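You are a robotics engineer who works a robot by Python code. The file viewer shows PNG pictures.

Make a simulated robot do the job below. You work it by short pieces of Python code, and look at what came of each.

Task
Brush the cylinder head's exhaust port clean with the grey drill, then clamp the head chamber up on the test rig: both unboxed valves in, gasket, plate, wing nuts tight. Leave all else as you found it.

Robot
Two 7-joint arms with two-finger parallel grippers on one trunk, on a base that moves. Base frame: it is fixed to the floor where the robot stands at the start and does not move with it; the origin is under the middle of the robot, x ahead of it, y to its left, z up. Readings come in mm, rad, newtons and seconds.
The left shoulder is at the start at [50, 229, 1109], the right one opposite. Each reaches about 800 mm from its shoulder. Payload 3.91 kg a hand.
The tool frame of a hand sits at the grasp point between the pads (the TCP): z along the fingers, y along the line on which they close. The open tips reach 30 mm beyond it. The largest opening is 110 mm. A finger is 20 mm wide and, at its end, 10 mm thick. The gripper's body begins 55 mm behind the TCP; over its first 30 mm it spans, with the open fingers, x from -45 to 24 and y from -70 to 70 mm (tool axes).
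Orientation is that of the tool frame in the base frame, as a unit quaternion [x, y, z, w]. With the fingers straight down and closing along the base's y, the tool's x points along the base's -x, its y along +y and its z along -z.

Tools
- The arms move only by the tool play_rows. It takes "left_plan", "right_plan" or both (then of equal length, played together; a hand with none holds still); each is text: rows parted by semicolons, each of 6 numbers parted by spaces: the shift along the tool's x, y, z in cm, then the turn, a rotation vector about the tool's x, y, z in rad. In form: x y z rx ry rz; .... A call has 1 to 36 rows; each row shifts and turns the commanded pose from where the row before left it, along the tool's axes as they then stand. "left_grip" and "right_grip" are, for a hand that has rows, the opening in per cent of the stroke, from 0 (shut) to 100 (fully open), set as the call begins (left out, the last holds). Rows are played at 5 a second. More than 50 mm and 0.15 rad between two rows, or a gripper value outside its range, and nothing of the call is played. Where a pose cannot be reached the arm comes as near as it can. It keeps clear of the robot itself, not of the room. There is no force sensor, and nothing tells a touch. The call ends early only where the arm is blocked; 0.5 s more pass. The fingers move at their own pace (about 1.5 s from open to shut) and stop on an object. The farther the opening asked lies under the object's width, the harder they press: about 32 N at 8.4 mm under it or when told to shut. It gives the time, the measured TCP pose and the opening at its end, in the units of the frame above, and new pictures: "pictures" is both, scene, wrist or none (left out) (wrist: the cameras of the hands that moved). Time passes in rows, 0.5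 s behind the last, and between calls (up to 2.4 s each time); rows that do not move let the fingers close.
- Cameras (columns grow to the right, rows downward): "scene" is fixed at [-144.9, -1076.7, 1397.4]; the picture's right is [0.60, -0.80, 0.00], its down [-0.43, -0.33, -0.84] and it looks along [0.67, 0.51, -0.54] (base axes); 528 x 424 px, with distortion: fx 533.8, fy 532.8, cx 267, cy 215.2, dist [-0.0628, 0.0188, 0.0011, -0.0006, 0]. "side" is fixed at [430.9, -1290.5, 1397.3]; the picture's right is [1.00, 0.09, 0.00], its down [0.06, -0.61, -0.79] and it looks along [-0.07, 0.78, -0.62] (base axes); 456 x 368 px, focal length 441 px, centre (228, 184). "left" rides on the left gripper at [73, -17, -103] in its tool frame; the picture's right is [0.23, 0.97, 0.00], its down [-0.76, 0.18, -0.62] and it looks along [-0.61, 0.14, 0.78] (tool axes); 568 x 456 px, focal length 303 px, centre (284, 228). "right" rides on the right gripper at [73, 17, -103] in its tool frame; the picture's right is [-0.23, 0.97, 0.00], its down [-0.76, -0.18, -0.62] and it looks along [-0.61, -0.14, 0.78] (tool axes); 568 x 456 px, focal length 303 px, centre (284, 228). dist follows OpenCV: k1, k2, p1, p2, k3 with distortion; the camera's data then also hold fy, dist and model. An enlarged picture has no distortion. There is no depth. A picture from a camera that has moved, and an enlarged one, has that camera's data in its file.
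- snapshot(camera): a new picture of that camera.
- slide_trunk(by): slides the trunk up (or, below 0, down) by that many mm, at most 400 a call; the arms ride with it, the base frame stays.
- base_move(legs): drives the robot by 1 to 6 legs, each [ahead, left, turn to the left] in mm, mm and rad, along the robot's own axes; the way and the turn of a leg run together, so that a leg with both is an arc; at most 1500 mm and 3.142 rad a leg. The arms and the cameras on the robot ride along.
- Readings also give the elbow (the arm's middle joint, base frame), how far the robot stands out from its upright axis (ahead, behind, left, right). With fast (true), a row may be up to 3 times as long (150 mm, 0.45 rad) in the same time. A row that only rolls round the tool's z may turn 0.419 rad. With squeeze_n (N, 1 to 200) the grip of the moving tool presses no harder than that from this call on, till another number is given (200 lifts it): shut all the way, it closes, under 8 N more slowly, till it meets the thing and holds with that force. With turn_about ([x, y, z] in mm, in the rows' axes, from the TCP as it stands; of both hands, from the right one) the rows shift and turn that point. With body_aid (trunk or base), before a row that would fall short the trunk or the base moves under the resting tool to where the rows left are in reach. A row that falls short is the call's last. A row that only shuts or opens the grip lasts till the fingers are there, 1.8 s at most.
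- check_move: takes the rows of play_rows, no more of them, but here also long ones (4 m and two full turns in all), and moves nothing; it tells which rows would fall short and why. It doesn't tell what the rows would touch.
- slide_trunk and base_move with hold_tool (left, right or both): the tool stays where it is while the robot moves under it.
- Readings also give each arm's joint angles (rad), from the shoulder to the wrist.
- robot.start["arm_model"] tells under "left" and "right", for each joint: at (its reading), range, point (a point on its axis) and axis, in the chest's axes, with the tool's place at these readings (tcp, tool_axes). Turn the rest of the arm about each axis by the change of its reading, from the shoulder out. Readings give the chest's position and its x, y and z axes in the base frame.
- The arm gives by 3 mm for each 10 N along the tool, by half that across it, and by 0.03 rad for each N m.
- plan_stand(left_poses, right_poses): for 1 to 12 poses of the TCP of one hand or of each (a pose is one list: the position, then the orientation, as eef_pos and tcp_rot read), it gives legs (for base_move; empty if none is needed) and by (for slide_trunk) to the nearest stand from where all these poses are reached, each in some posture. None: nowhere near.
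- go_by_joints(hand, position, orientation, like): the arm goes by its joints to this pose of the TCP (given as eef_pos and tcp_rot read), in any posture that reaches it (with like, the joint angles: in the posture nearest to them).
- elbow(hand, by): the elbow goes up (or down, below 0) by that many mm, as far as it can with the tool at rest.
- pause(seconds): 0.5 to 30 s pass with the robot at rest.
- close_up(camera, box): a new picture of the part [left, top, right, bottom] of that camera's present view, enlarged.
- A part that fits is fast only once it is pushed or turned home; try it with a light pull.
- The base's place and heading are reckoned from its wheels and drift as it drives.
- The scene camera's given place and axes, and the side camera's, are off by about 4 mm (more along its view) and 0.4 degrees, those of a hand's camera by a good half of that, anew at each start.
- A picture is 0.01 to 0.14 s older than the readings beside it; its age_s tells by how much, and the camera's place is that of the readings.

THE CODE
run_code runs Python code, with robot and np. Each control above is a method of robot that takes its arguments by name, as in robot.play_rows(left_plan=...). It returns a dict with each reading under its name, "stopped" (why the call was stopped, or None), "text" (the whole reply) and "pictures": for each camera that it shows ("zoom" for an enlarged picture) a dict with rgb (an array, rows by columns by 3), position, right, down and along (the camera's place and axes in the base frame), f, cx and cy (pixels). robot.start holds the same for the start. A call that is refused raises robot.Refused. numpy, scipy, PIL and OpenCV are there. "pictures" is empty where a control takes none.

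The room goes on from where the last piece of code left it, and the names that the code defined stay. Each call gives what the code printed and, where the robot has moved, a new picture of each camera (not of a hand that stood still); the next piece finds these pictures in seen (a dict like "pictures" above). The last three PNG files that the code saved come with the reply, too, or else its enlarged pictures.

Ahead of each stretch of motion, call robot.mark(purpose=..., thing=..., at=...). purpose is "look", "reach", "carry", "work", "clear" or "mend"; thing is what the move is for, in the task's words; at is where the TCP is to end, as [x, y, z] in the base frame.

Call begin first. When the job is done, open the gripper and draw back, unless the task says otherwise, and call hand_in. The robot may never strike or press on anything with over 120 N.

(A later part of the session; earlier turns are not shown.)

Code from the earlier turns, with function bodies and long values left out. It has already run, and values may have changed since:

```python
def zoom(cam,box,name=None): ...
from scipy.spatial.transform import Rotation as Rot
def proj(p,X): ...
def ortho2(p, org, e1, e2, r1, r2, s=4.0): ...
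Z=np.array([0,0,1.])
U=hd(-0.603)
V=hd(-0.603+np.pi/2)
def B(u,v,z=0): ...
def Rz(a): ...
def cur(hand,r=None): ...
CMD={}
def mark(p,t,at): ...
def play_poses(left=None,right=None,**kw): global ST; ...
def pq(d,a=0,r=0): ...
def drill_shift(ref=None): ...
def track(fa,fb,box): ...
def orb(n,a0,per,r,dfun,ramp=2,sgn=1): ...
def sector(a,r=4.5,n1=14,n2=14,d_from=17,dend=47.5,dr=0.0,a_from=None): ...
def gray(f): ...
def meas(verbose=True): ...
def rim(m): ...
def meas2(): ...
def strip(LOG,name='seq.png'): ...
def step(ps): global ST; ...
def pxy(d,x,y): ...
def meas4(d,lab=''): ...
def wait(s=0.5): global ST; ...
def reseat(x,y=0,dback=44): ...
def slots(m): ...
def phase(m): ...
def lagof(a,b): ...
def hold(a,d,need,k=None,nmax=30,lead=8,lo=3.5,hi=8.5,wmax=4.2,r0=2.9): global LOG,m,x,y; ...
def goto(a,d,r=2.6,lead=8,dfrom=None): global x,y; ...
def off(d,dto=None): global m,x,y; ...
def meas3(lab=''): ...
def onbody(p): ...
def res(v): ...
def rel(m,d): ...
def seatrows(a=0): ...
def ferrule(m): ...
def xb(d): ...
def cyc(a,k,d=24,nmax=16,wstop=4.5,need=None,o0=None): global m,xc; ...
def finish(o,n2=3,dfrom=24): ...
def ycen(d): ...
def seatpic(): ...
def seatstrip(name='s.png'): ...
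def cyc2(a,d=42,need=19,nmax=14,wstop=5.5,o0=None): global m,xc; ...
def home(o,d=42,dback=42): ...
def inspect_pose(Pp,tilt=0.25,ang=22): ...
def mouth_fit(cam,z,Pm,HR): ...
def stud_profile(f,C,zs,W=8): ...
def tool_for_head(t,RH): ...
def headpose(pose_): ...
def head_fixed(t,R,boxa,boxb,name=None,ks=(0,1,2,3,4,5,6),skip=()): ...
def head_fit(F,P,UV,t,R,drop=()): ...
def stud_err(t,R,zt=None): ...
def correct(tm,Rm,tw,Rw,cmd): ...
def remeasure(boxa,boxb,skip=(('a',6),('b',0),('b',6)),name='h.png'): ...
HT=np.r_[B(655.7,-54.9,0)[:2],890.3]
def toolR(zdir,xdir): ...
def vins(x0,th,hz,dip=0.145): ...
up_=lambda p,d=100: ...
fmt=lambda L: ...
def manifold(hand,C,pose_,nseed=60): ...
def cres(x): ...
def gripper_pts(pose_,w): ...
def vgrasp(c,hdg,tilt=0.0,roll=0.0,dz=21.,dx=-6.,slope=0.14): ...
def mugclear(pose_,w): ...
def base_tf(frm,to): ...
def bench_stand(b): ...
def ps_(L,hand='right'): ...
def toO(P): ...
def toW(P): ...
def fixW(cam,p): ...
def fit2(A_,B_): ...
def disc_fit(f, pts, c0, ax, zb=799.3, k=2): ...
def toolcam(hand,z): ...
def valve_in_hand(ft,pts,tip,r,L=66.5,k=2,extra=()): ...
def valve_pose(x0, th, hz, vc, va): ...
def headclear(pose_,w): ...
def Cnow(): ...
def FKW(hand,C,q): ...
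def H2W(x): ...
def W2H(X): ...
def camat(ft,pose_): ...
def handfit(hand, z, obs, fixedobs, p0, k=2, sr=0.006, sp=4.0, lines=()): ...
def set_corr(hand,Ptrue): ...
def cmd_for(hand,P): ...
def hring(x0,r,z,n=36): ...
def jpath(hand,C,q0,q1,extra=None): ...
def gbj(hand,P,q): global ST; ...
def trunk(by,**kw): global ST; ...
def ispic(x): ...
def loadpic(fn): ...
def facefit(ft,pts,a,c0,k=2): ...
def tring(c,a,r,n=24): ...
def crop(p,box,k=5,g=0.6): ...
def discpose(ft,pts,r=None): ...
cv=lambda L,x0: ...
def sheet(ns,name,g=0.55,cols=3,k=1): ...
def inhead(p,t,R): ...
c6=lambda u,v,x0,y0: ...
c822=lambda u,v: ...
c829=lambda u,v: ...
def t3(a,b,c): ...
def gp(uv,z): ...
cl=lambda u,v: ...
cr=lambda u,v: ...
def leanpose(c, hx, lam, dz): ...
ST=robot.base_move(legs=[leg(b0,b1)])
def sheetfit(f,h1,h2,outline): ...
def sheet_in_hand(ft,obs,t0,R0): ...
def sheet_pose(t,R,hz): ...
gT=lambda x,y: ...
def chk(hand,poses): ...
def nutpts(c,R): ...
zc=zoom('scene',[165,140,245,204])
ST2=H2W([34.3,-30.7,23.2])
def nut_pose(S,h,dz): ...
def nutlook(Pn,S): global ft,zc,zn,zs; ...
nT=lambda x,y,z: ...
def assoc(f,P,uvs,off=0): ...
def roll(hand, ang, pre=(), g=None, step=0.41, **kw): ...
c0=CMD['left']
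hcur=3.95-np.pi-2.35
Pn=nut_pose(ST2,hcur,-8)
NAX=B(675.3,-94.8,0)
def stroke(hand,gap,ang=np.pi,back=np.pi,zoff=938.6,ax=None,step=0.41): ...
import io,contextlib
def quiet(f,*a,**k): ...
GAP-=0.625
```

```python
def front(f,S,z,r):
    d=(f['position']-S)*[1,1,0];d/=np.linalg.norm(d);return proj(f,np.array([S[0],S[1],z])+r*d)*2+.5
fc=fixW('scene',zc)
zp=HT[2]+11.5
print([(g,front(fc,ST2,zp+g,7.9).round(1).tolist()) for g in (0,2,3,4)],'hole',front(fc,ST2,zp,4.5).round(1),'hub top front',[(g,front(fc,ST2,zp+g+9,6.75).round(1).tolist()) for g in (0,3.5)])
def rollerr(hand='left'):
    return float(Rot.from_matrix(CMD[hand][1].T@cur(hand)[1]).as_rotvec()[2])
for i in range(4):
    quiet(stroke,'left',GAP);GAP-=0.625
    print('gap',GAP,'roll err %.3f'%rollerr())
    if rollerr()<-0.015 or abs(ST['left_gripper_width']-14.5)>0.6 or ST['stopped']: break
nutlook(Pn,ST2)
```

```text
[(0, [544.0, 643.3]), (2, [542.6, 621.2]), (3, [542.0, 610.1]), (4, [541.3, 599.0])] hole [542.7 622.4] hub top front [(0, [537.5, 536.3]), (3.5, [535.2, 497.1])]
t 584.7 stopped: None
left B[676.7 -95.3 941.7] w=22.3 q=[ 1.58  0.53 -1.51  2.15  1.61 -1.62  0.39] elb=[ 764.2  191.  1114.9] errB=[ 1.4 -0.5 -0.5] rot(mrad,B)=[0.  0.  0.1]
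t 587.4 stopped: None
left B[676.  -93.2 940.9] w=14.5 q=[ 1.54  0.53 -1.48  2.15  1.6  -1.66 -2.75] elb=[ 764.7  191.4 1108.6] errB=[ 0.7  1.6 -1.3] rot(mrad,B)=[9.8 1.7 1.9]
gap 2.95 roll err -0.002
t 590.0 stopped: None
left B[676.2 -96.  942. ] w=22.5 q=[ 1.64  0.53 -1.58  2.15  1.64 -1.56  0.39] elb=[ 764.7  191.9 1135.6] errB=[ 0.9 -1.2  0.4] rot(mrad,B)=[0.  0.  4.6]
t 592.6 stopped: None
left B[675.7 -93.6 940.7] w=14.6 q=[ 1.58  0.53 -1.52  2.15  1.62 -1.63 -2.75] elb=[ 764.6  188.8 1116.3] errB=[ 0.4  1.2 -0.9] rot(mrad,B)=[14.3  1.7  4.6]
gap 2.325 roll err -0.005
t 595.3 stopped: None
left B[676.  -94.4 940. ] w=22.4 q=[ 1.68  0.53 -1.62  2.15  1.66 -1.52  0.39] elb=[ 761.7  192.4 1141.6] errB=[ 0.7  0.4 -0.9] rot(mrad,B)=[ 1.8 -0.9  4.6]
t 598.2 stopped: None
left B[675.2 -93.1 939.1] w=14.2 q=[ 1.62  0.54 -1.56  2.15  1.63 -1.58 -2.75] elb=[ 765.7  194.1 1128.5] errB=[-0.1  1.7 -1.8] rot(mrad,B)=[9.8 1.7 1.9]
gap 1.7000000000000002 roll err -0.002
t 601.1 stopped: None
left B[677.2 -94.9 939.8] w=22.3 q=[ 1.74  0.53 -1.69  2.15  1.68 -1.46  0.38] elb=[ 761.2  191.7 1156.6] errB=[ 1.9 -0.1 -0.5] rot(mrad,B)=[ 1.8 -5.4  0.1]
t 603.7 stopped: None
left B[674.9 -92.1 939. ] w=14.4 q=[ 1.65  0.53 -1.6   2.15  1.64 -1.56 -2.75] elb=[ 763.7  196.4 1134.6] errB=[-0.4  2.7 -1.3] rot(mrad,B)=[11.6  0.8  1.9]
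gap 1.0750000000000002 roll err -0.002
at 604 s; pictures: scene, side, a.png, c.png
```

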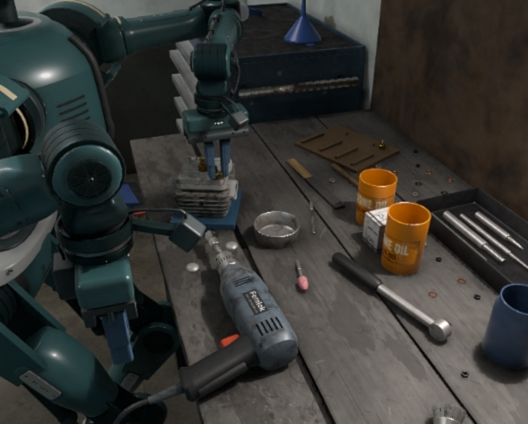

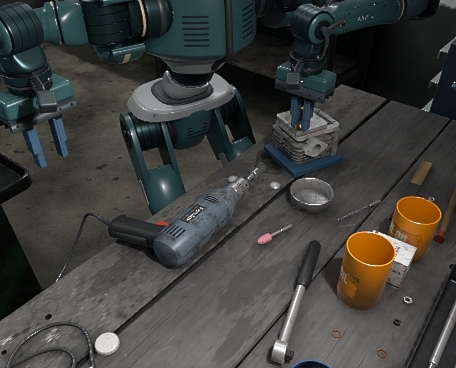

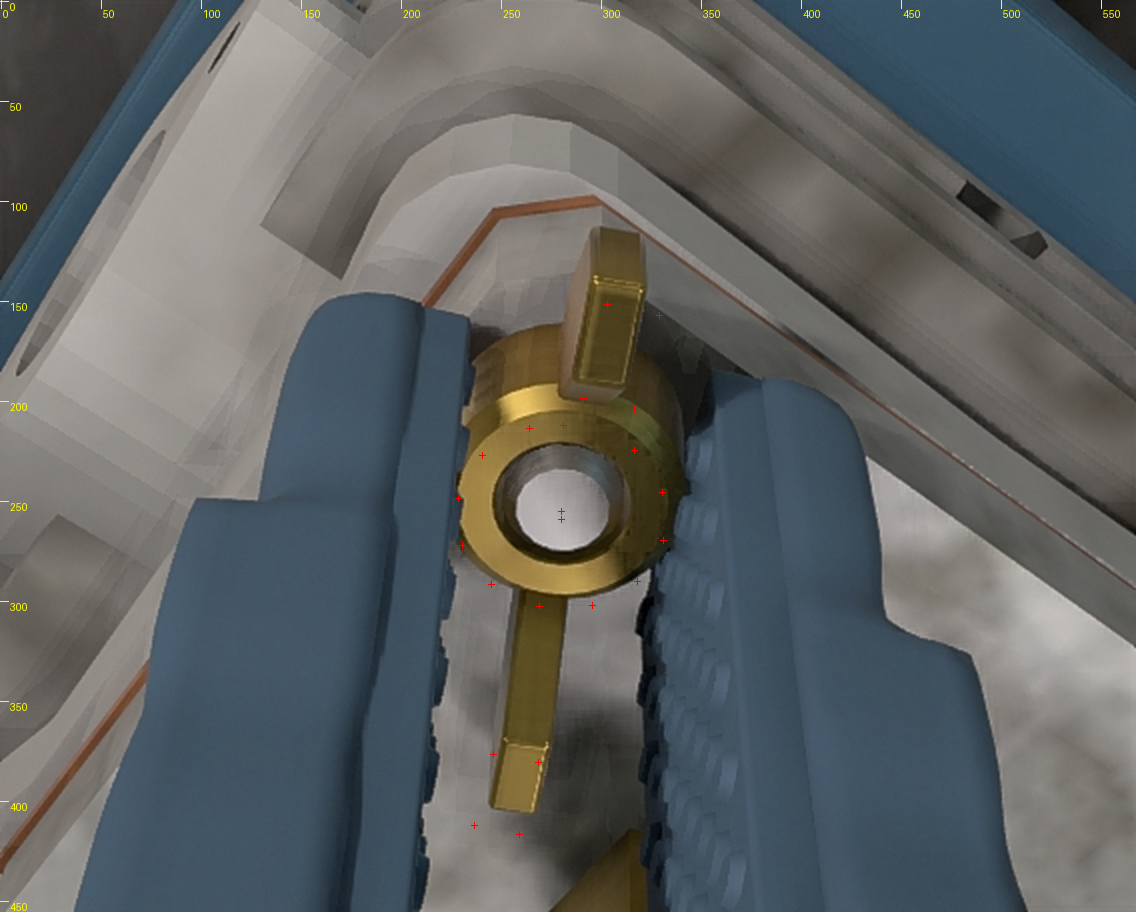

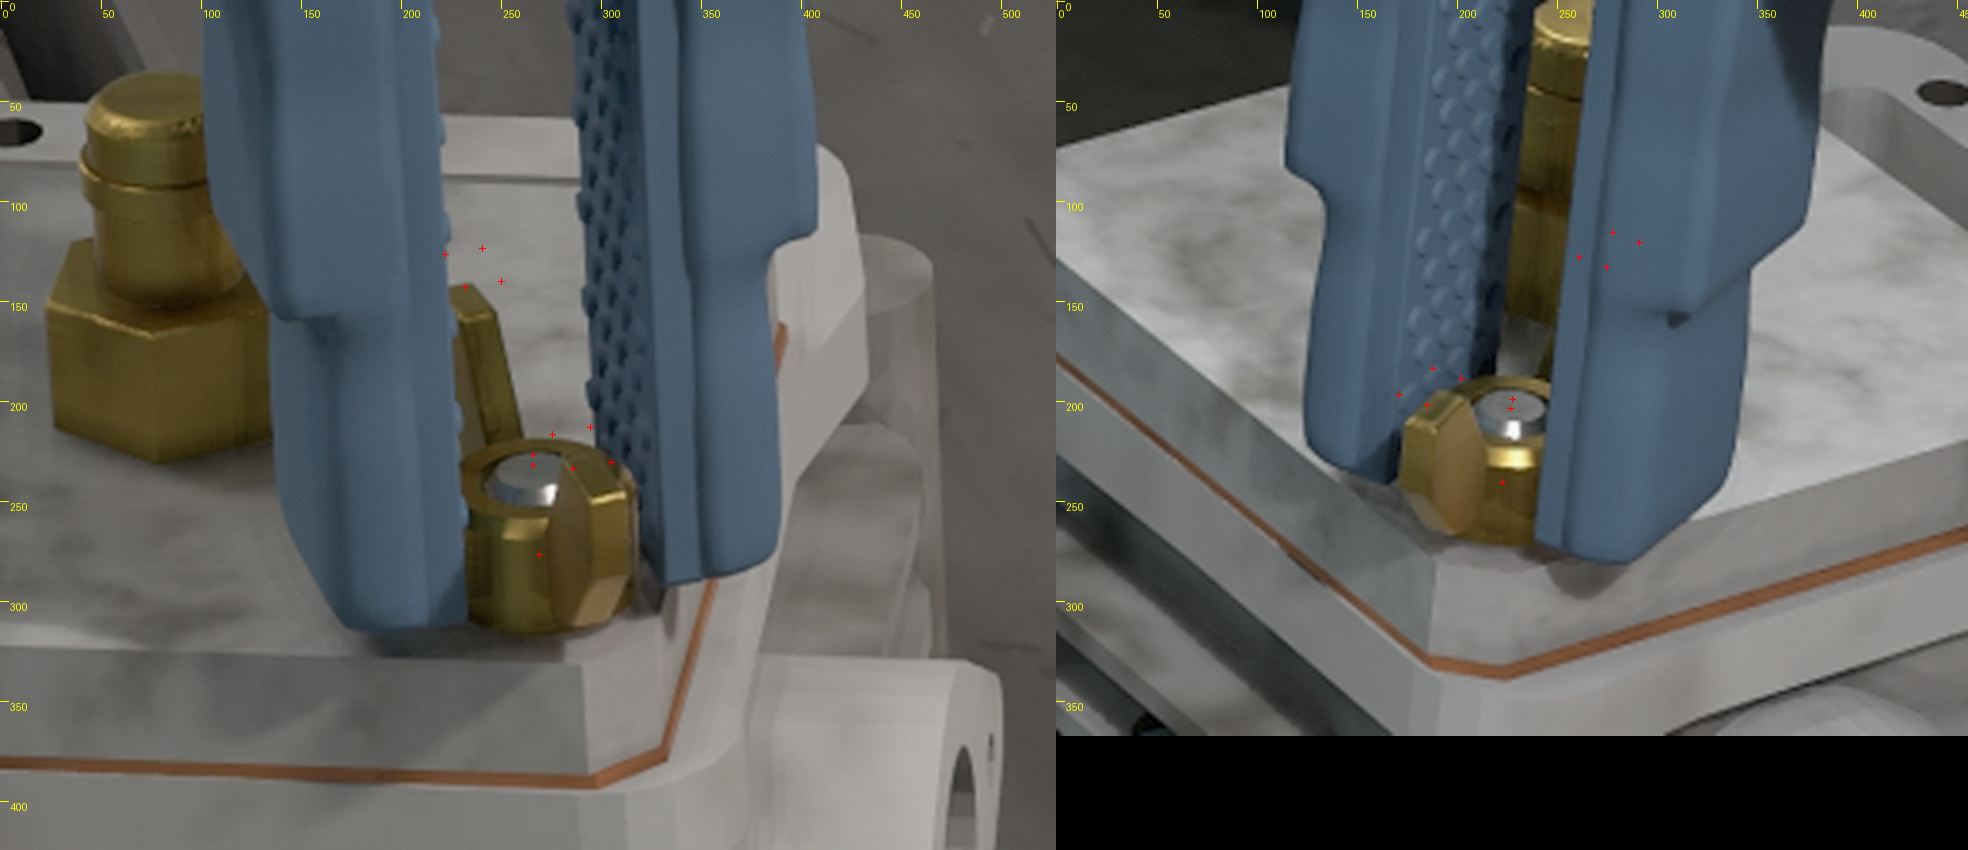

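```python
GAP=1.3
def wingang():
    # nut's lag in the fingers, from the brass pixels in the hand camera
    z=zoom('left',[235,135,325,235]);f=toolcam('left',z)
    a=ortho2(f,np.array([0,0,16.]),np.array([1.,0,0]),np.array([0,1.,0]),(-25,25),(-25,25),6).astype(float)
    m=(a[...,0]>1.25*a[...,2]+8)&(a[...,1]>1.15*a[...,2]+5)
    yy,xx=np.nonzero(m);x=xx/6-25;y=25-yy/6;k=(np.hypot(x,y)>12)&(x<0)
    return float(np.arctan2(-np.median(y[k]),-np.median(x[k]))) if k.sum()>30 else None
print('wing',wingang())
quiet(stroke,'left',GAP);GAP-=0.625;print('roll err %.3f'%rollerr(),'wing',wingang())
if rollerr()>-0.012:
    quiet(stroke,'left',GAP,ang=2.0);print('roll err %.3f'%rollerr(),'wing',wingang())
nutlook(Pn,ST2)
```

```text
wing -0.33974347105108826
t 606.4 stopped: None
left B[674.6 -95.2 939.2] w=22.4 q=[ 1.79  0.52 -1.74  2.16  1.7  -1.42  0.38] elb=[ 759.3  190.1 1174.4] errB=[-0.7 -0.4 -0.7] rot(mrad,B)=[ 3.6 -1.8  0.1]
t 609.3 stopped: None
left B[676.8 -91.6 938.4] w=14.2 q=[ 1.68  0.53 -1.63  2.16  1.65 -1.52 -2.75] elb=[ 762.8  193.1 1145.3] errB=[ 1.5  3.2 -1.5] rot(mrad,B)=[ 4.5 -0.   4.6]
roll err -0.005 wing -0.32440306806964647
t 612.0 stopped: None
left B[675.8 -93.  939.5] w=22.5 q=[ 1.84  0.52 -1.79  2.16  1.72 -1.37  0.37] elb=[ 757.6  188.9 1184.3] errB=[0.5 1.8 0.2] rot(mrad,B)=[-0.9  2.7  3.6]
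t 614.2 stopped: None
left B[676.1 -92.6 939.2] w=14.6 q=[ 1.77  0.53 -1.71  2.15  1.7  -1.45 -1.62] elb=[ 759.   193.7 1160.7] errB=[ 0.8  2.2 -0.1] rot(mrad,B)=[3.4 6.4 8.6]
roll err -0.009 wing -0.16336614810827593
at 614 s; pictures: scene, left, side, a.png, c.png
```

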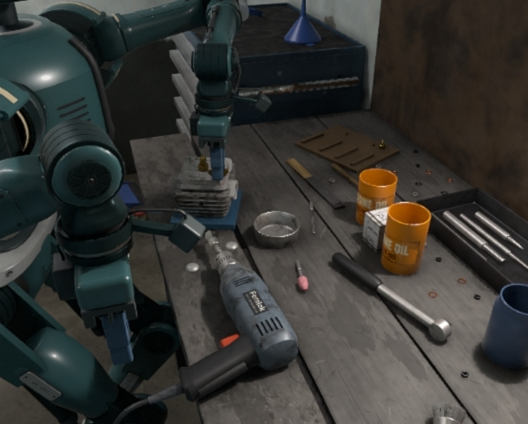

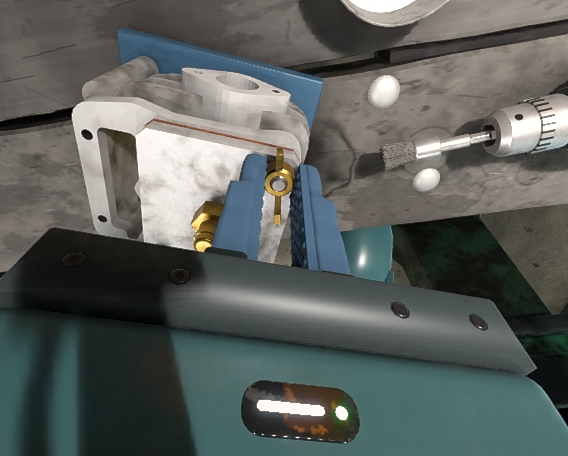

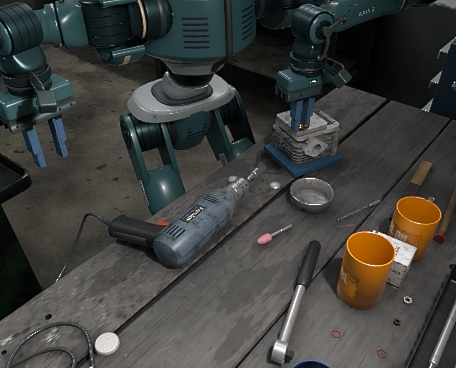

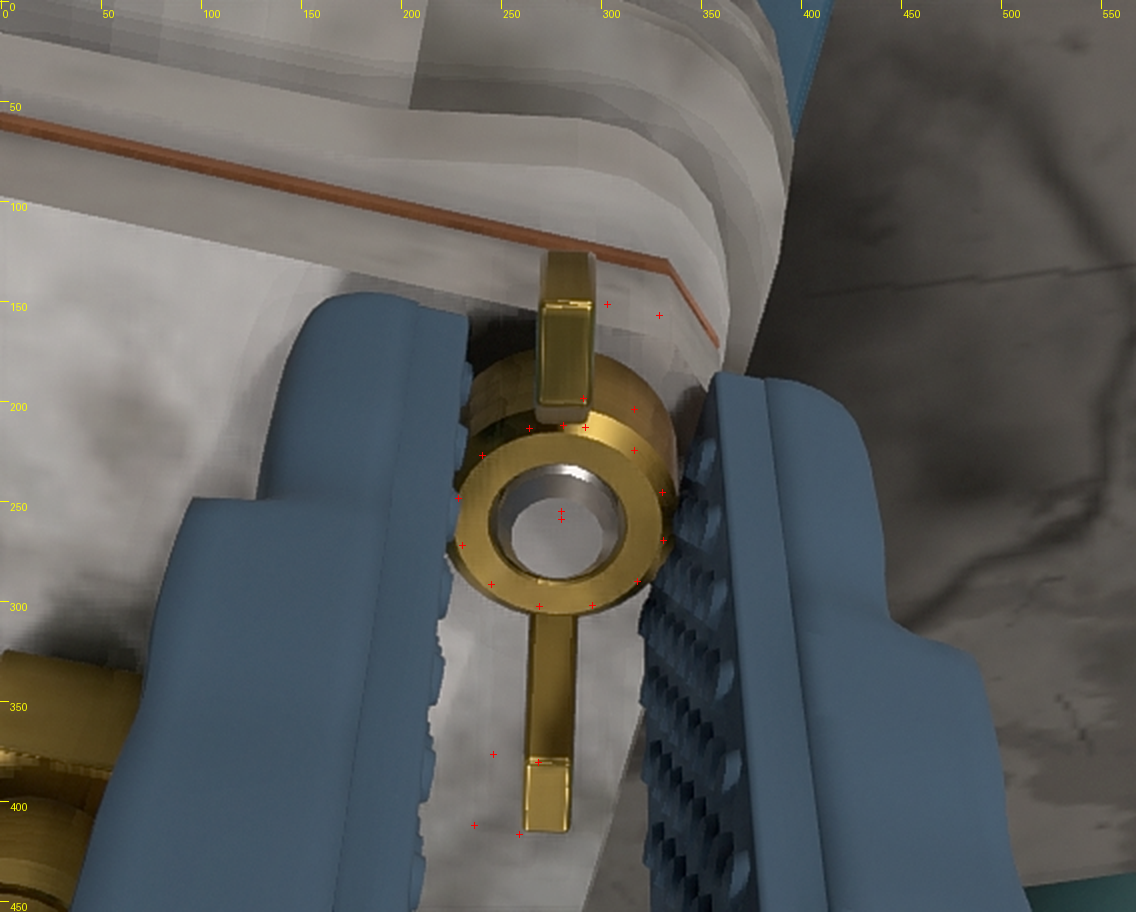

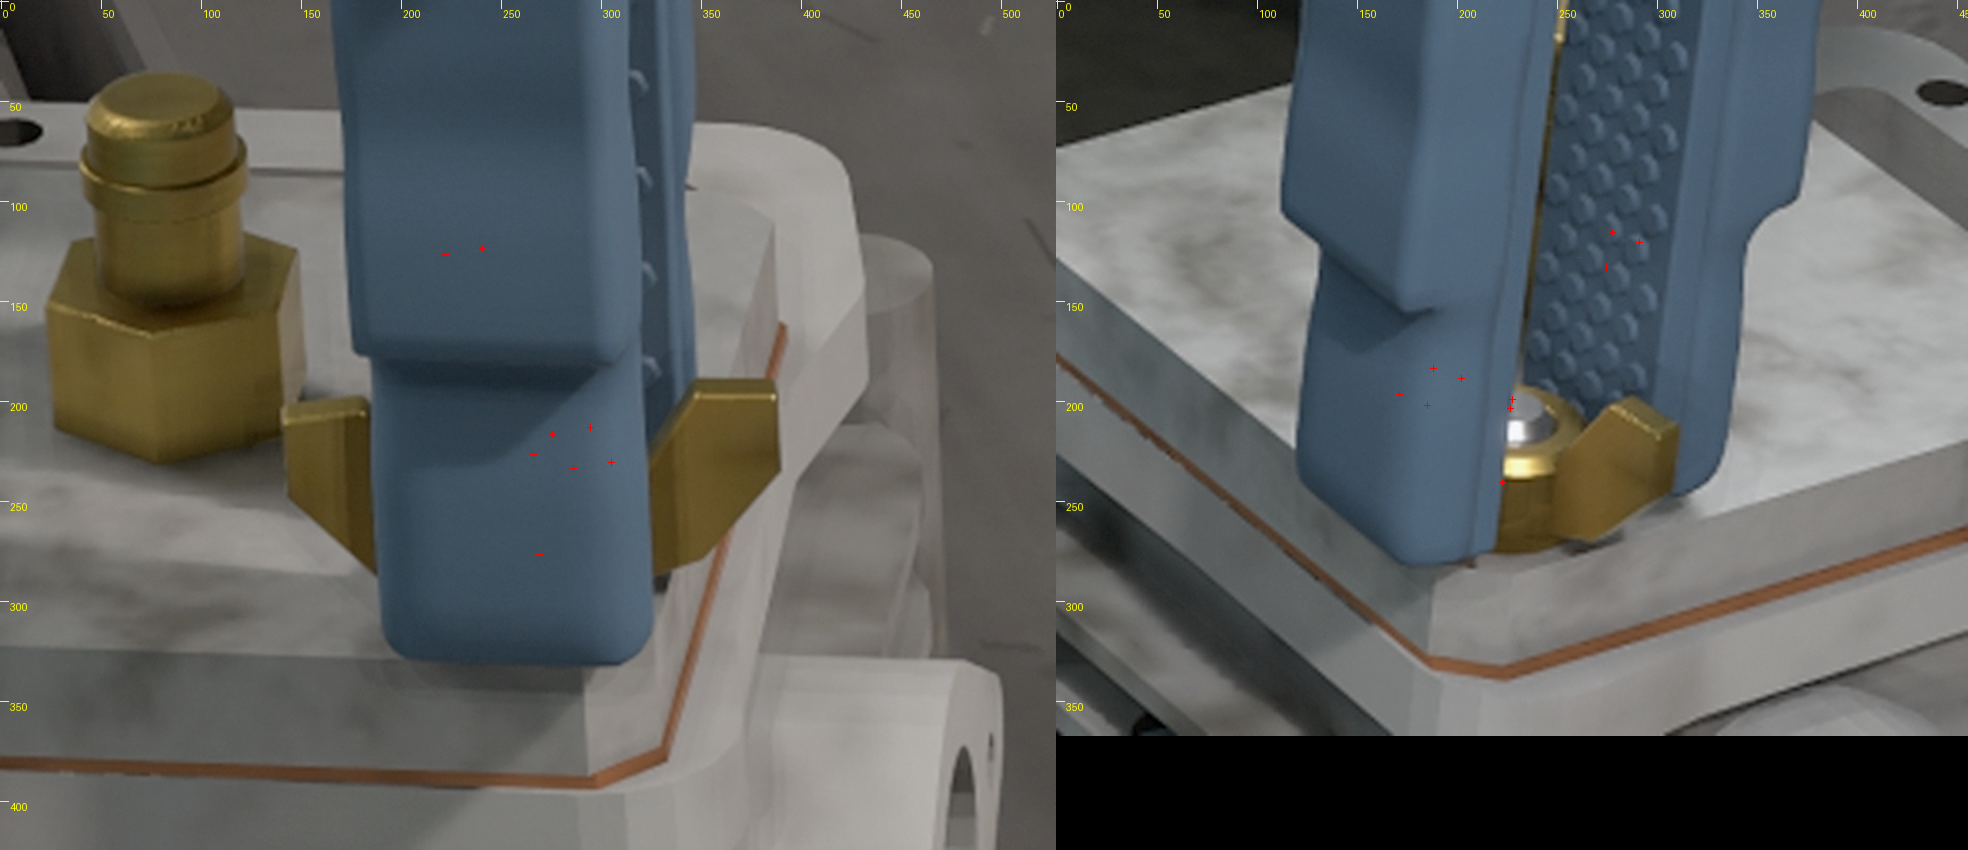

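```python
def hhead(hand='left'):
    R=cur(hand)[1];return float(np.arctan2(R[:,0]@V,R[:,0]@U))
print('hand',hhead(),'nut',hhead()-wingang())
quiet(roll,'left',0.6,step=0.16)
print('roll err %.3f'%rollerr(),'hand',hhead(),'wing',wingang())
nutlook(Pn,ST2)
```

```text
hand -0.3913817893792467 nut -0.2280156412709708
t 615.6 stopped: None
left B[677.7 -95.5 938.2] w=14.6 q=[ 1.74  0.52 -1.69  2.15  1.67 -1.47 -2.21] elb=[ 759.3  192.6 1161.5] errB=[ 2.4 -0.7 -1.1] rot(mrad,B)=[ 3.9 -0.8  6.7]
roll err -0.007 hand -0.993250641251979 wing -0.4266274931268762
at 616 s; pictures: scene, left, side, a.png, c.png
```

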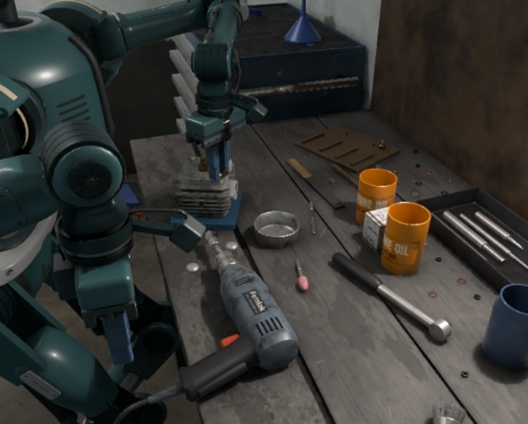

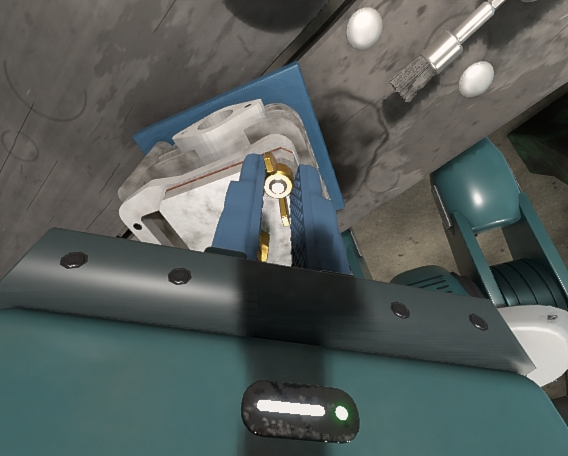

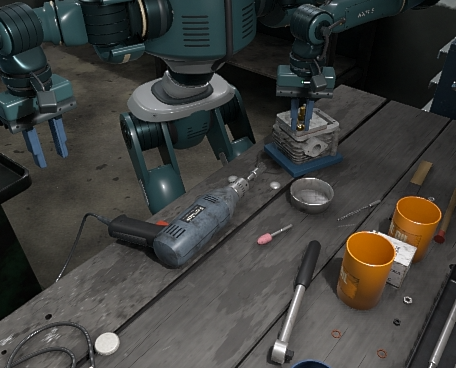

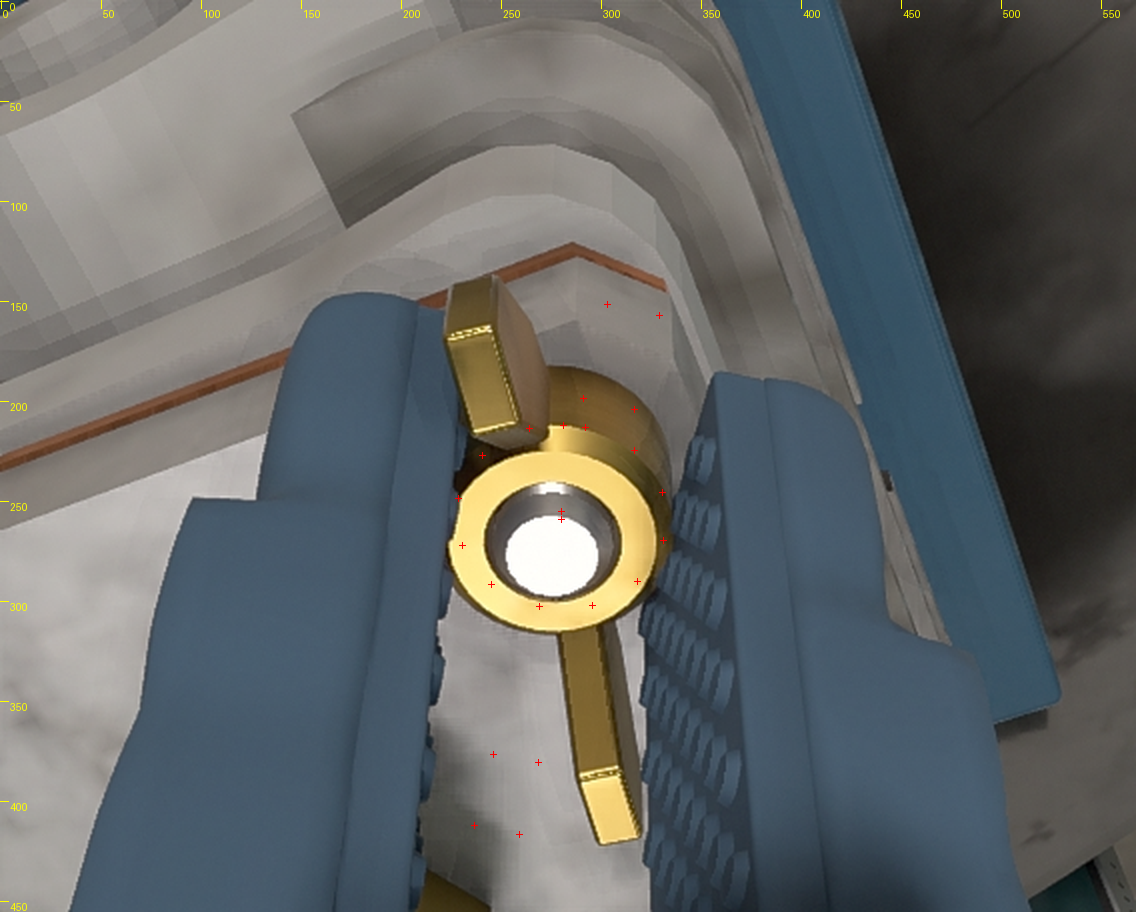

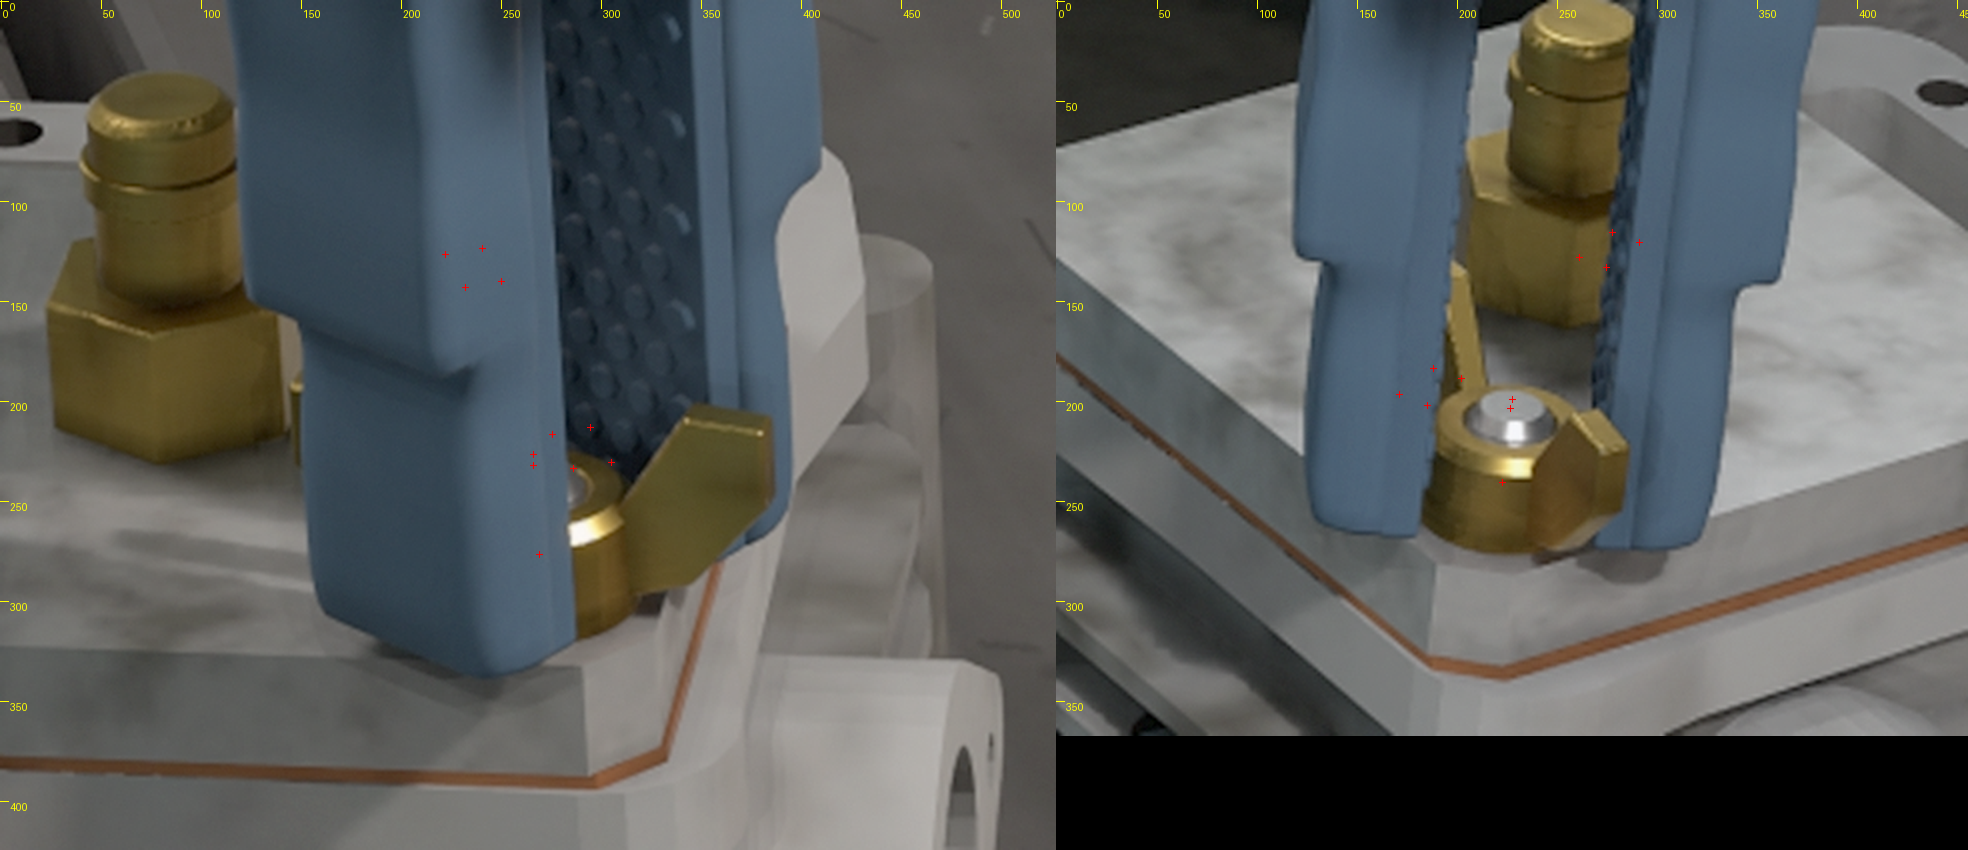

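```python
quiet(roll,'left',0.6,step=0.16)
w_=wingang();print('roll err %.3f'%rollerr(),'hand',hhead(),'wing',w_,'nut',hhead()-w_)
nutlook(Pn,ST2)
```

```text
t 616.9 stopped: None
left B[678.2 -94.7 937.8] w=14.6 q=[ 1.71  0.53 -1.67  2.16  1.66 -1.48 -2.81] elb=[ 761.8  193.6 1153.2] errB=[ 2.9  0.1 -1.5] rot(mrad,B)=[-1.8  1.   8.4]
roll err -0.008 hand -1.5916192624890408 wing -0.45066132608063364 nut -1.1409579364084073
at 617 s; pictures: scene, left, side, a.png, c.png
```

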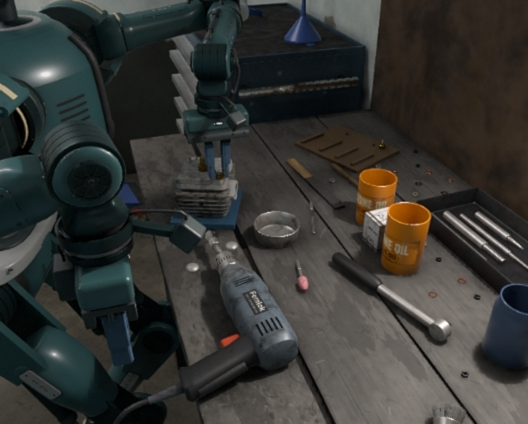

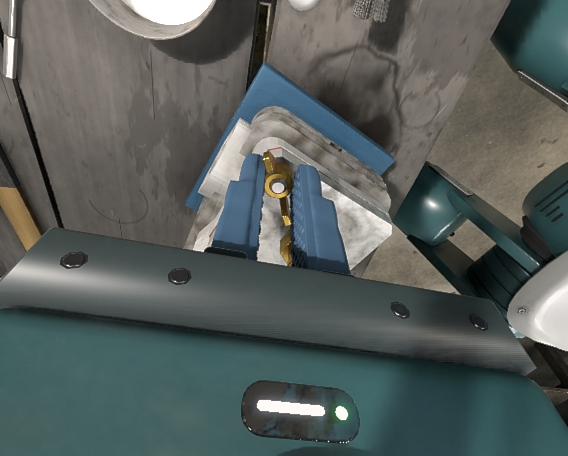

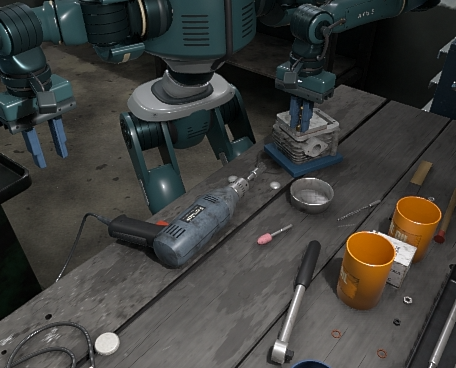

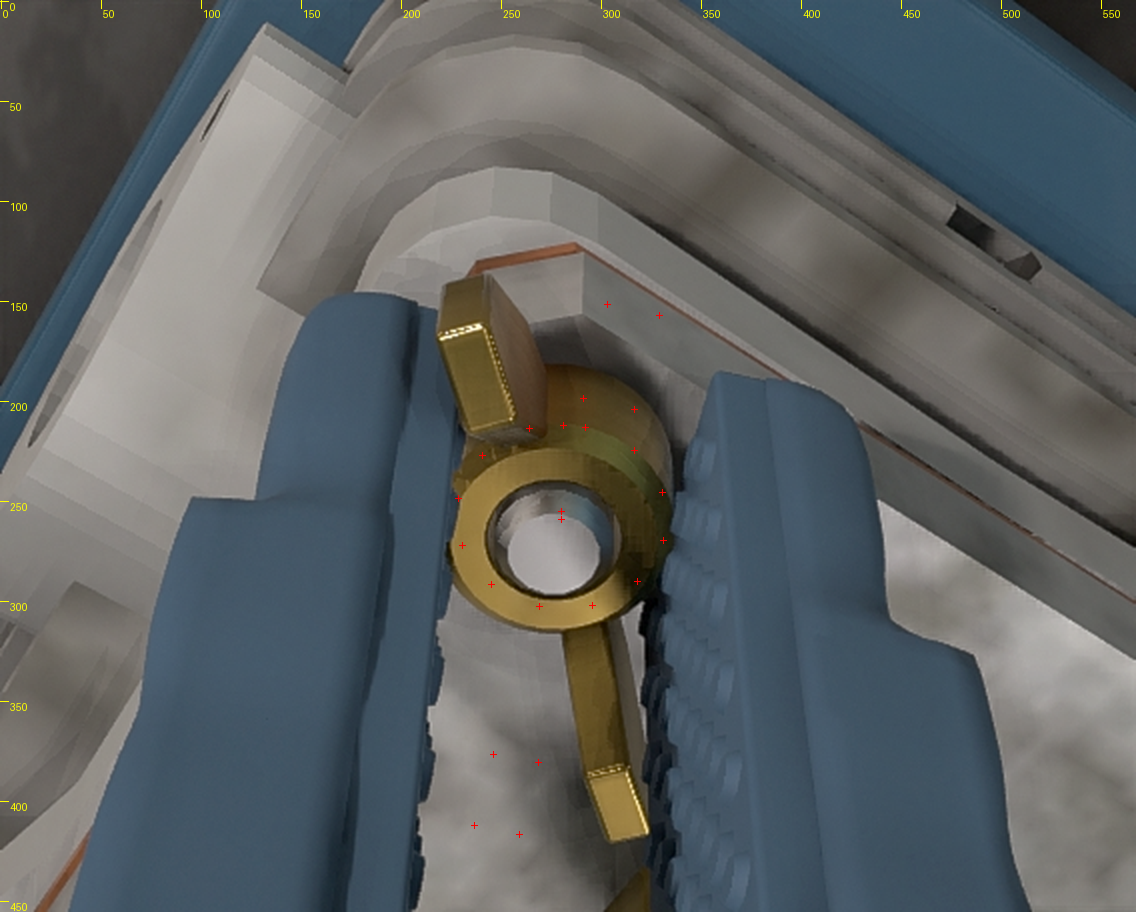

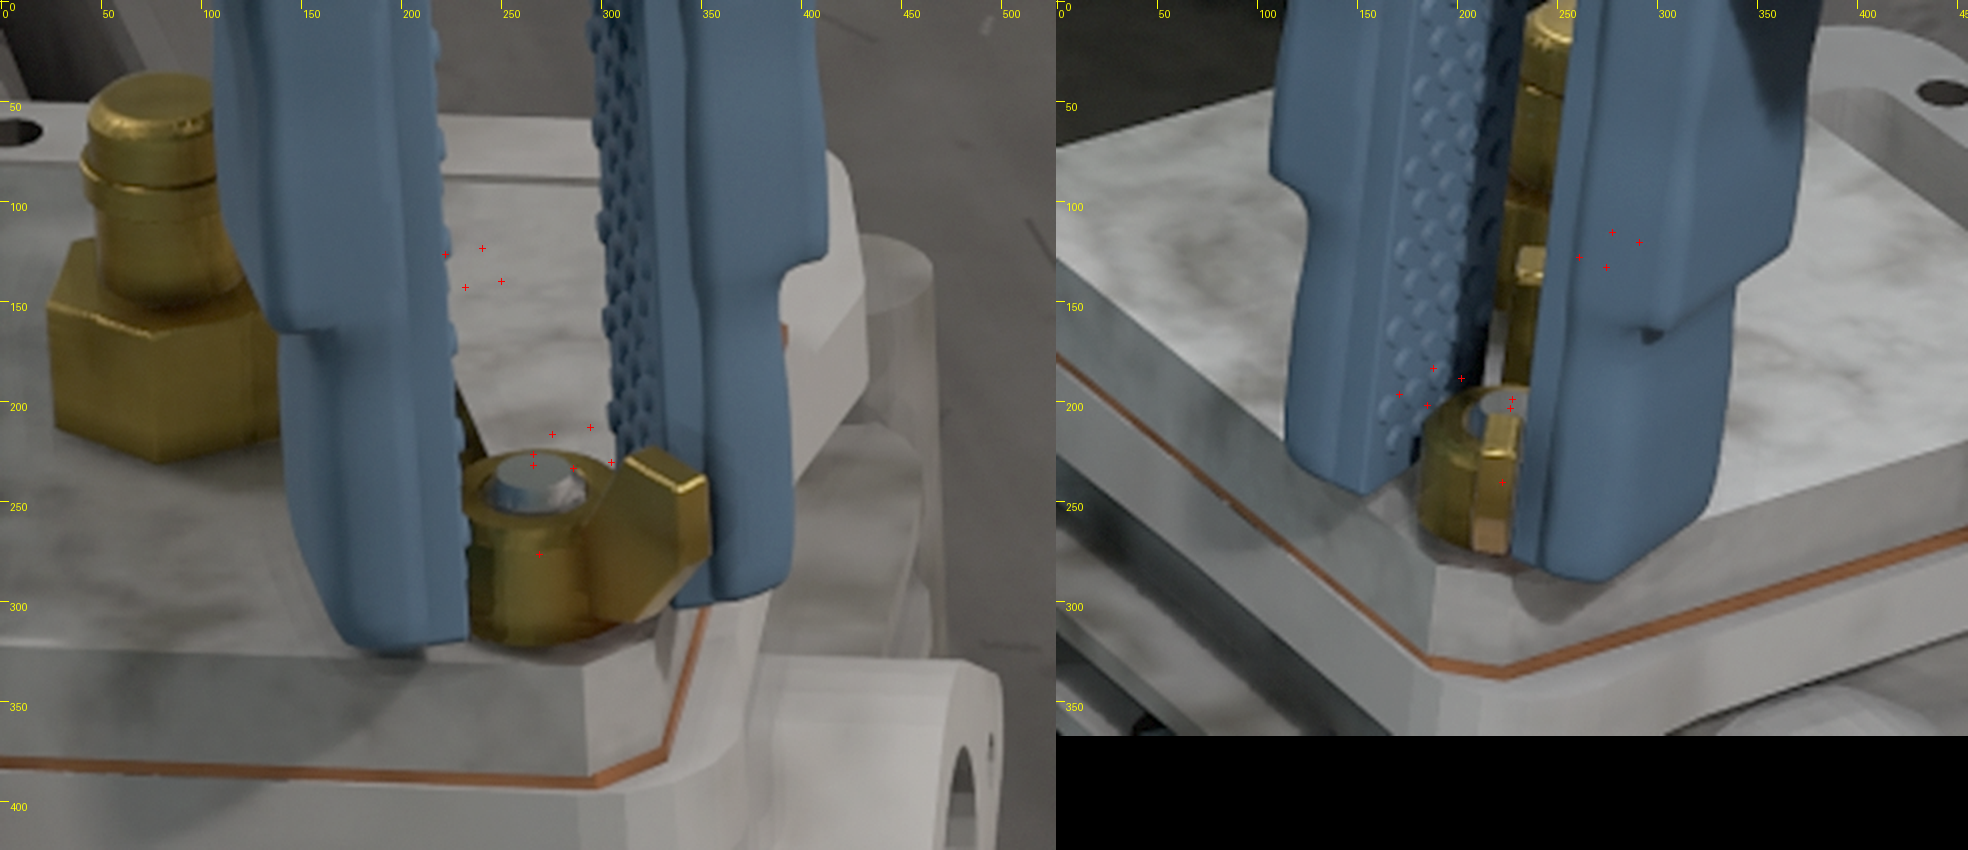

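```python
NAX=B(675.9,-94.3,0)
quiet(stroke,'left',0.3,ang=0.9,back=np.pi+0.40,step=0.22)
def stat():
    w_=wingang();print('roll err %.3f'%rollerr(),'width',ST['left_gripper_width'],'hand %.3f'%hhead(),'wing %.3f'%w_,'nut %.3f'%(hhead()-w_));return hhead()-w_
n0=stat()
for i in range(4):
    if rollerr()<-0.02 or ST['left_gripper_width']>15.6 or ST['stopped']: break
    quiet(roll,'left',0.4,step=0.16);n0=stat()
nutlook(Pn,ST2)
```

```text
t 619.9 stopped: None
left B[677.2 -94.4 938.1] w=22.0 q=[ 1.93  0.5  -1.88  2.15  1.76 -1.29  0.7 ] elb=[ 751.7  187.4 1205.4] errB=[ 1.3 -0.1 -0.8] rot(mrad,B)=[-0.6 -1.9  5.6]
t 621.7 stopped: None
left B[676.6 -94.3 939.3] w=14.9 q=[ 1.86  0.51 -1.81  2.15  1.74 -1.35 -0.18] elb=[ 753.7  190.3 1188.5] errB=[ 0.7 -0.   0.4] rot(mrad,B)=[ 4.1  4.4 11.1]
roll err -0.011 width 14.9 hand 1.053 wing -0.546 nut 1.599
t 622.6 stopped: None
left B[676.3 -94.2 939.3] w=14.9 q=[ 1.85  0.51 -1.8   2.15  1.74 -1.36 -0.58] elb=[ 752.8  187.6 1189.8] errB=[0.4 0.1 0.4] rot(mrad,B)=[ 5.3  6.3 17.4]
roll err -0.017 width 14.9 hand 0.659 wing -0.546 nut 1.205
t 623.6 stopped: None
left B[675.4 -93.3 938. ] w=15.2 q=[ 1.84  0.51 -1.79  2.15  1.73 -1.38 -0.97] elb=[ 755.9  193.1 1180.8] errB=[-0.5  1.  -0.9] rot(mrad,B)=[ 5.7  6.9 19.6]
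roll err -0.020 width 15.2 hand 0.261 wing -0.550 nut 0.811
t 624.7 stopped: None
left B[675.4 -93.3 937.9] w=16.5 q=[ 1.81  0.52 -1.76  2.15  1.71 -1.41 -1.34] elb=[ 757.5  191.1 1174.7] errB=[-0.5  1.  -1. ] rot(mrad,B)=[ 7.4  3.7 48.3]
roll err -0.048 width 16.5 hand -0.110 wing -0.604 nut 0.494
at 625 s; pictures: scene, left, side, a.png, c.png
```

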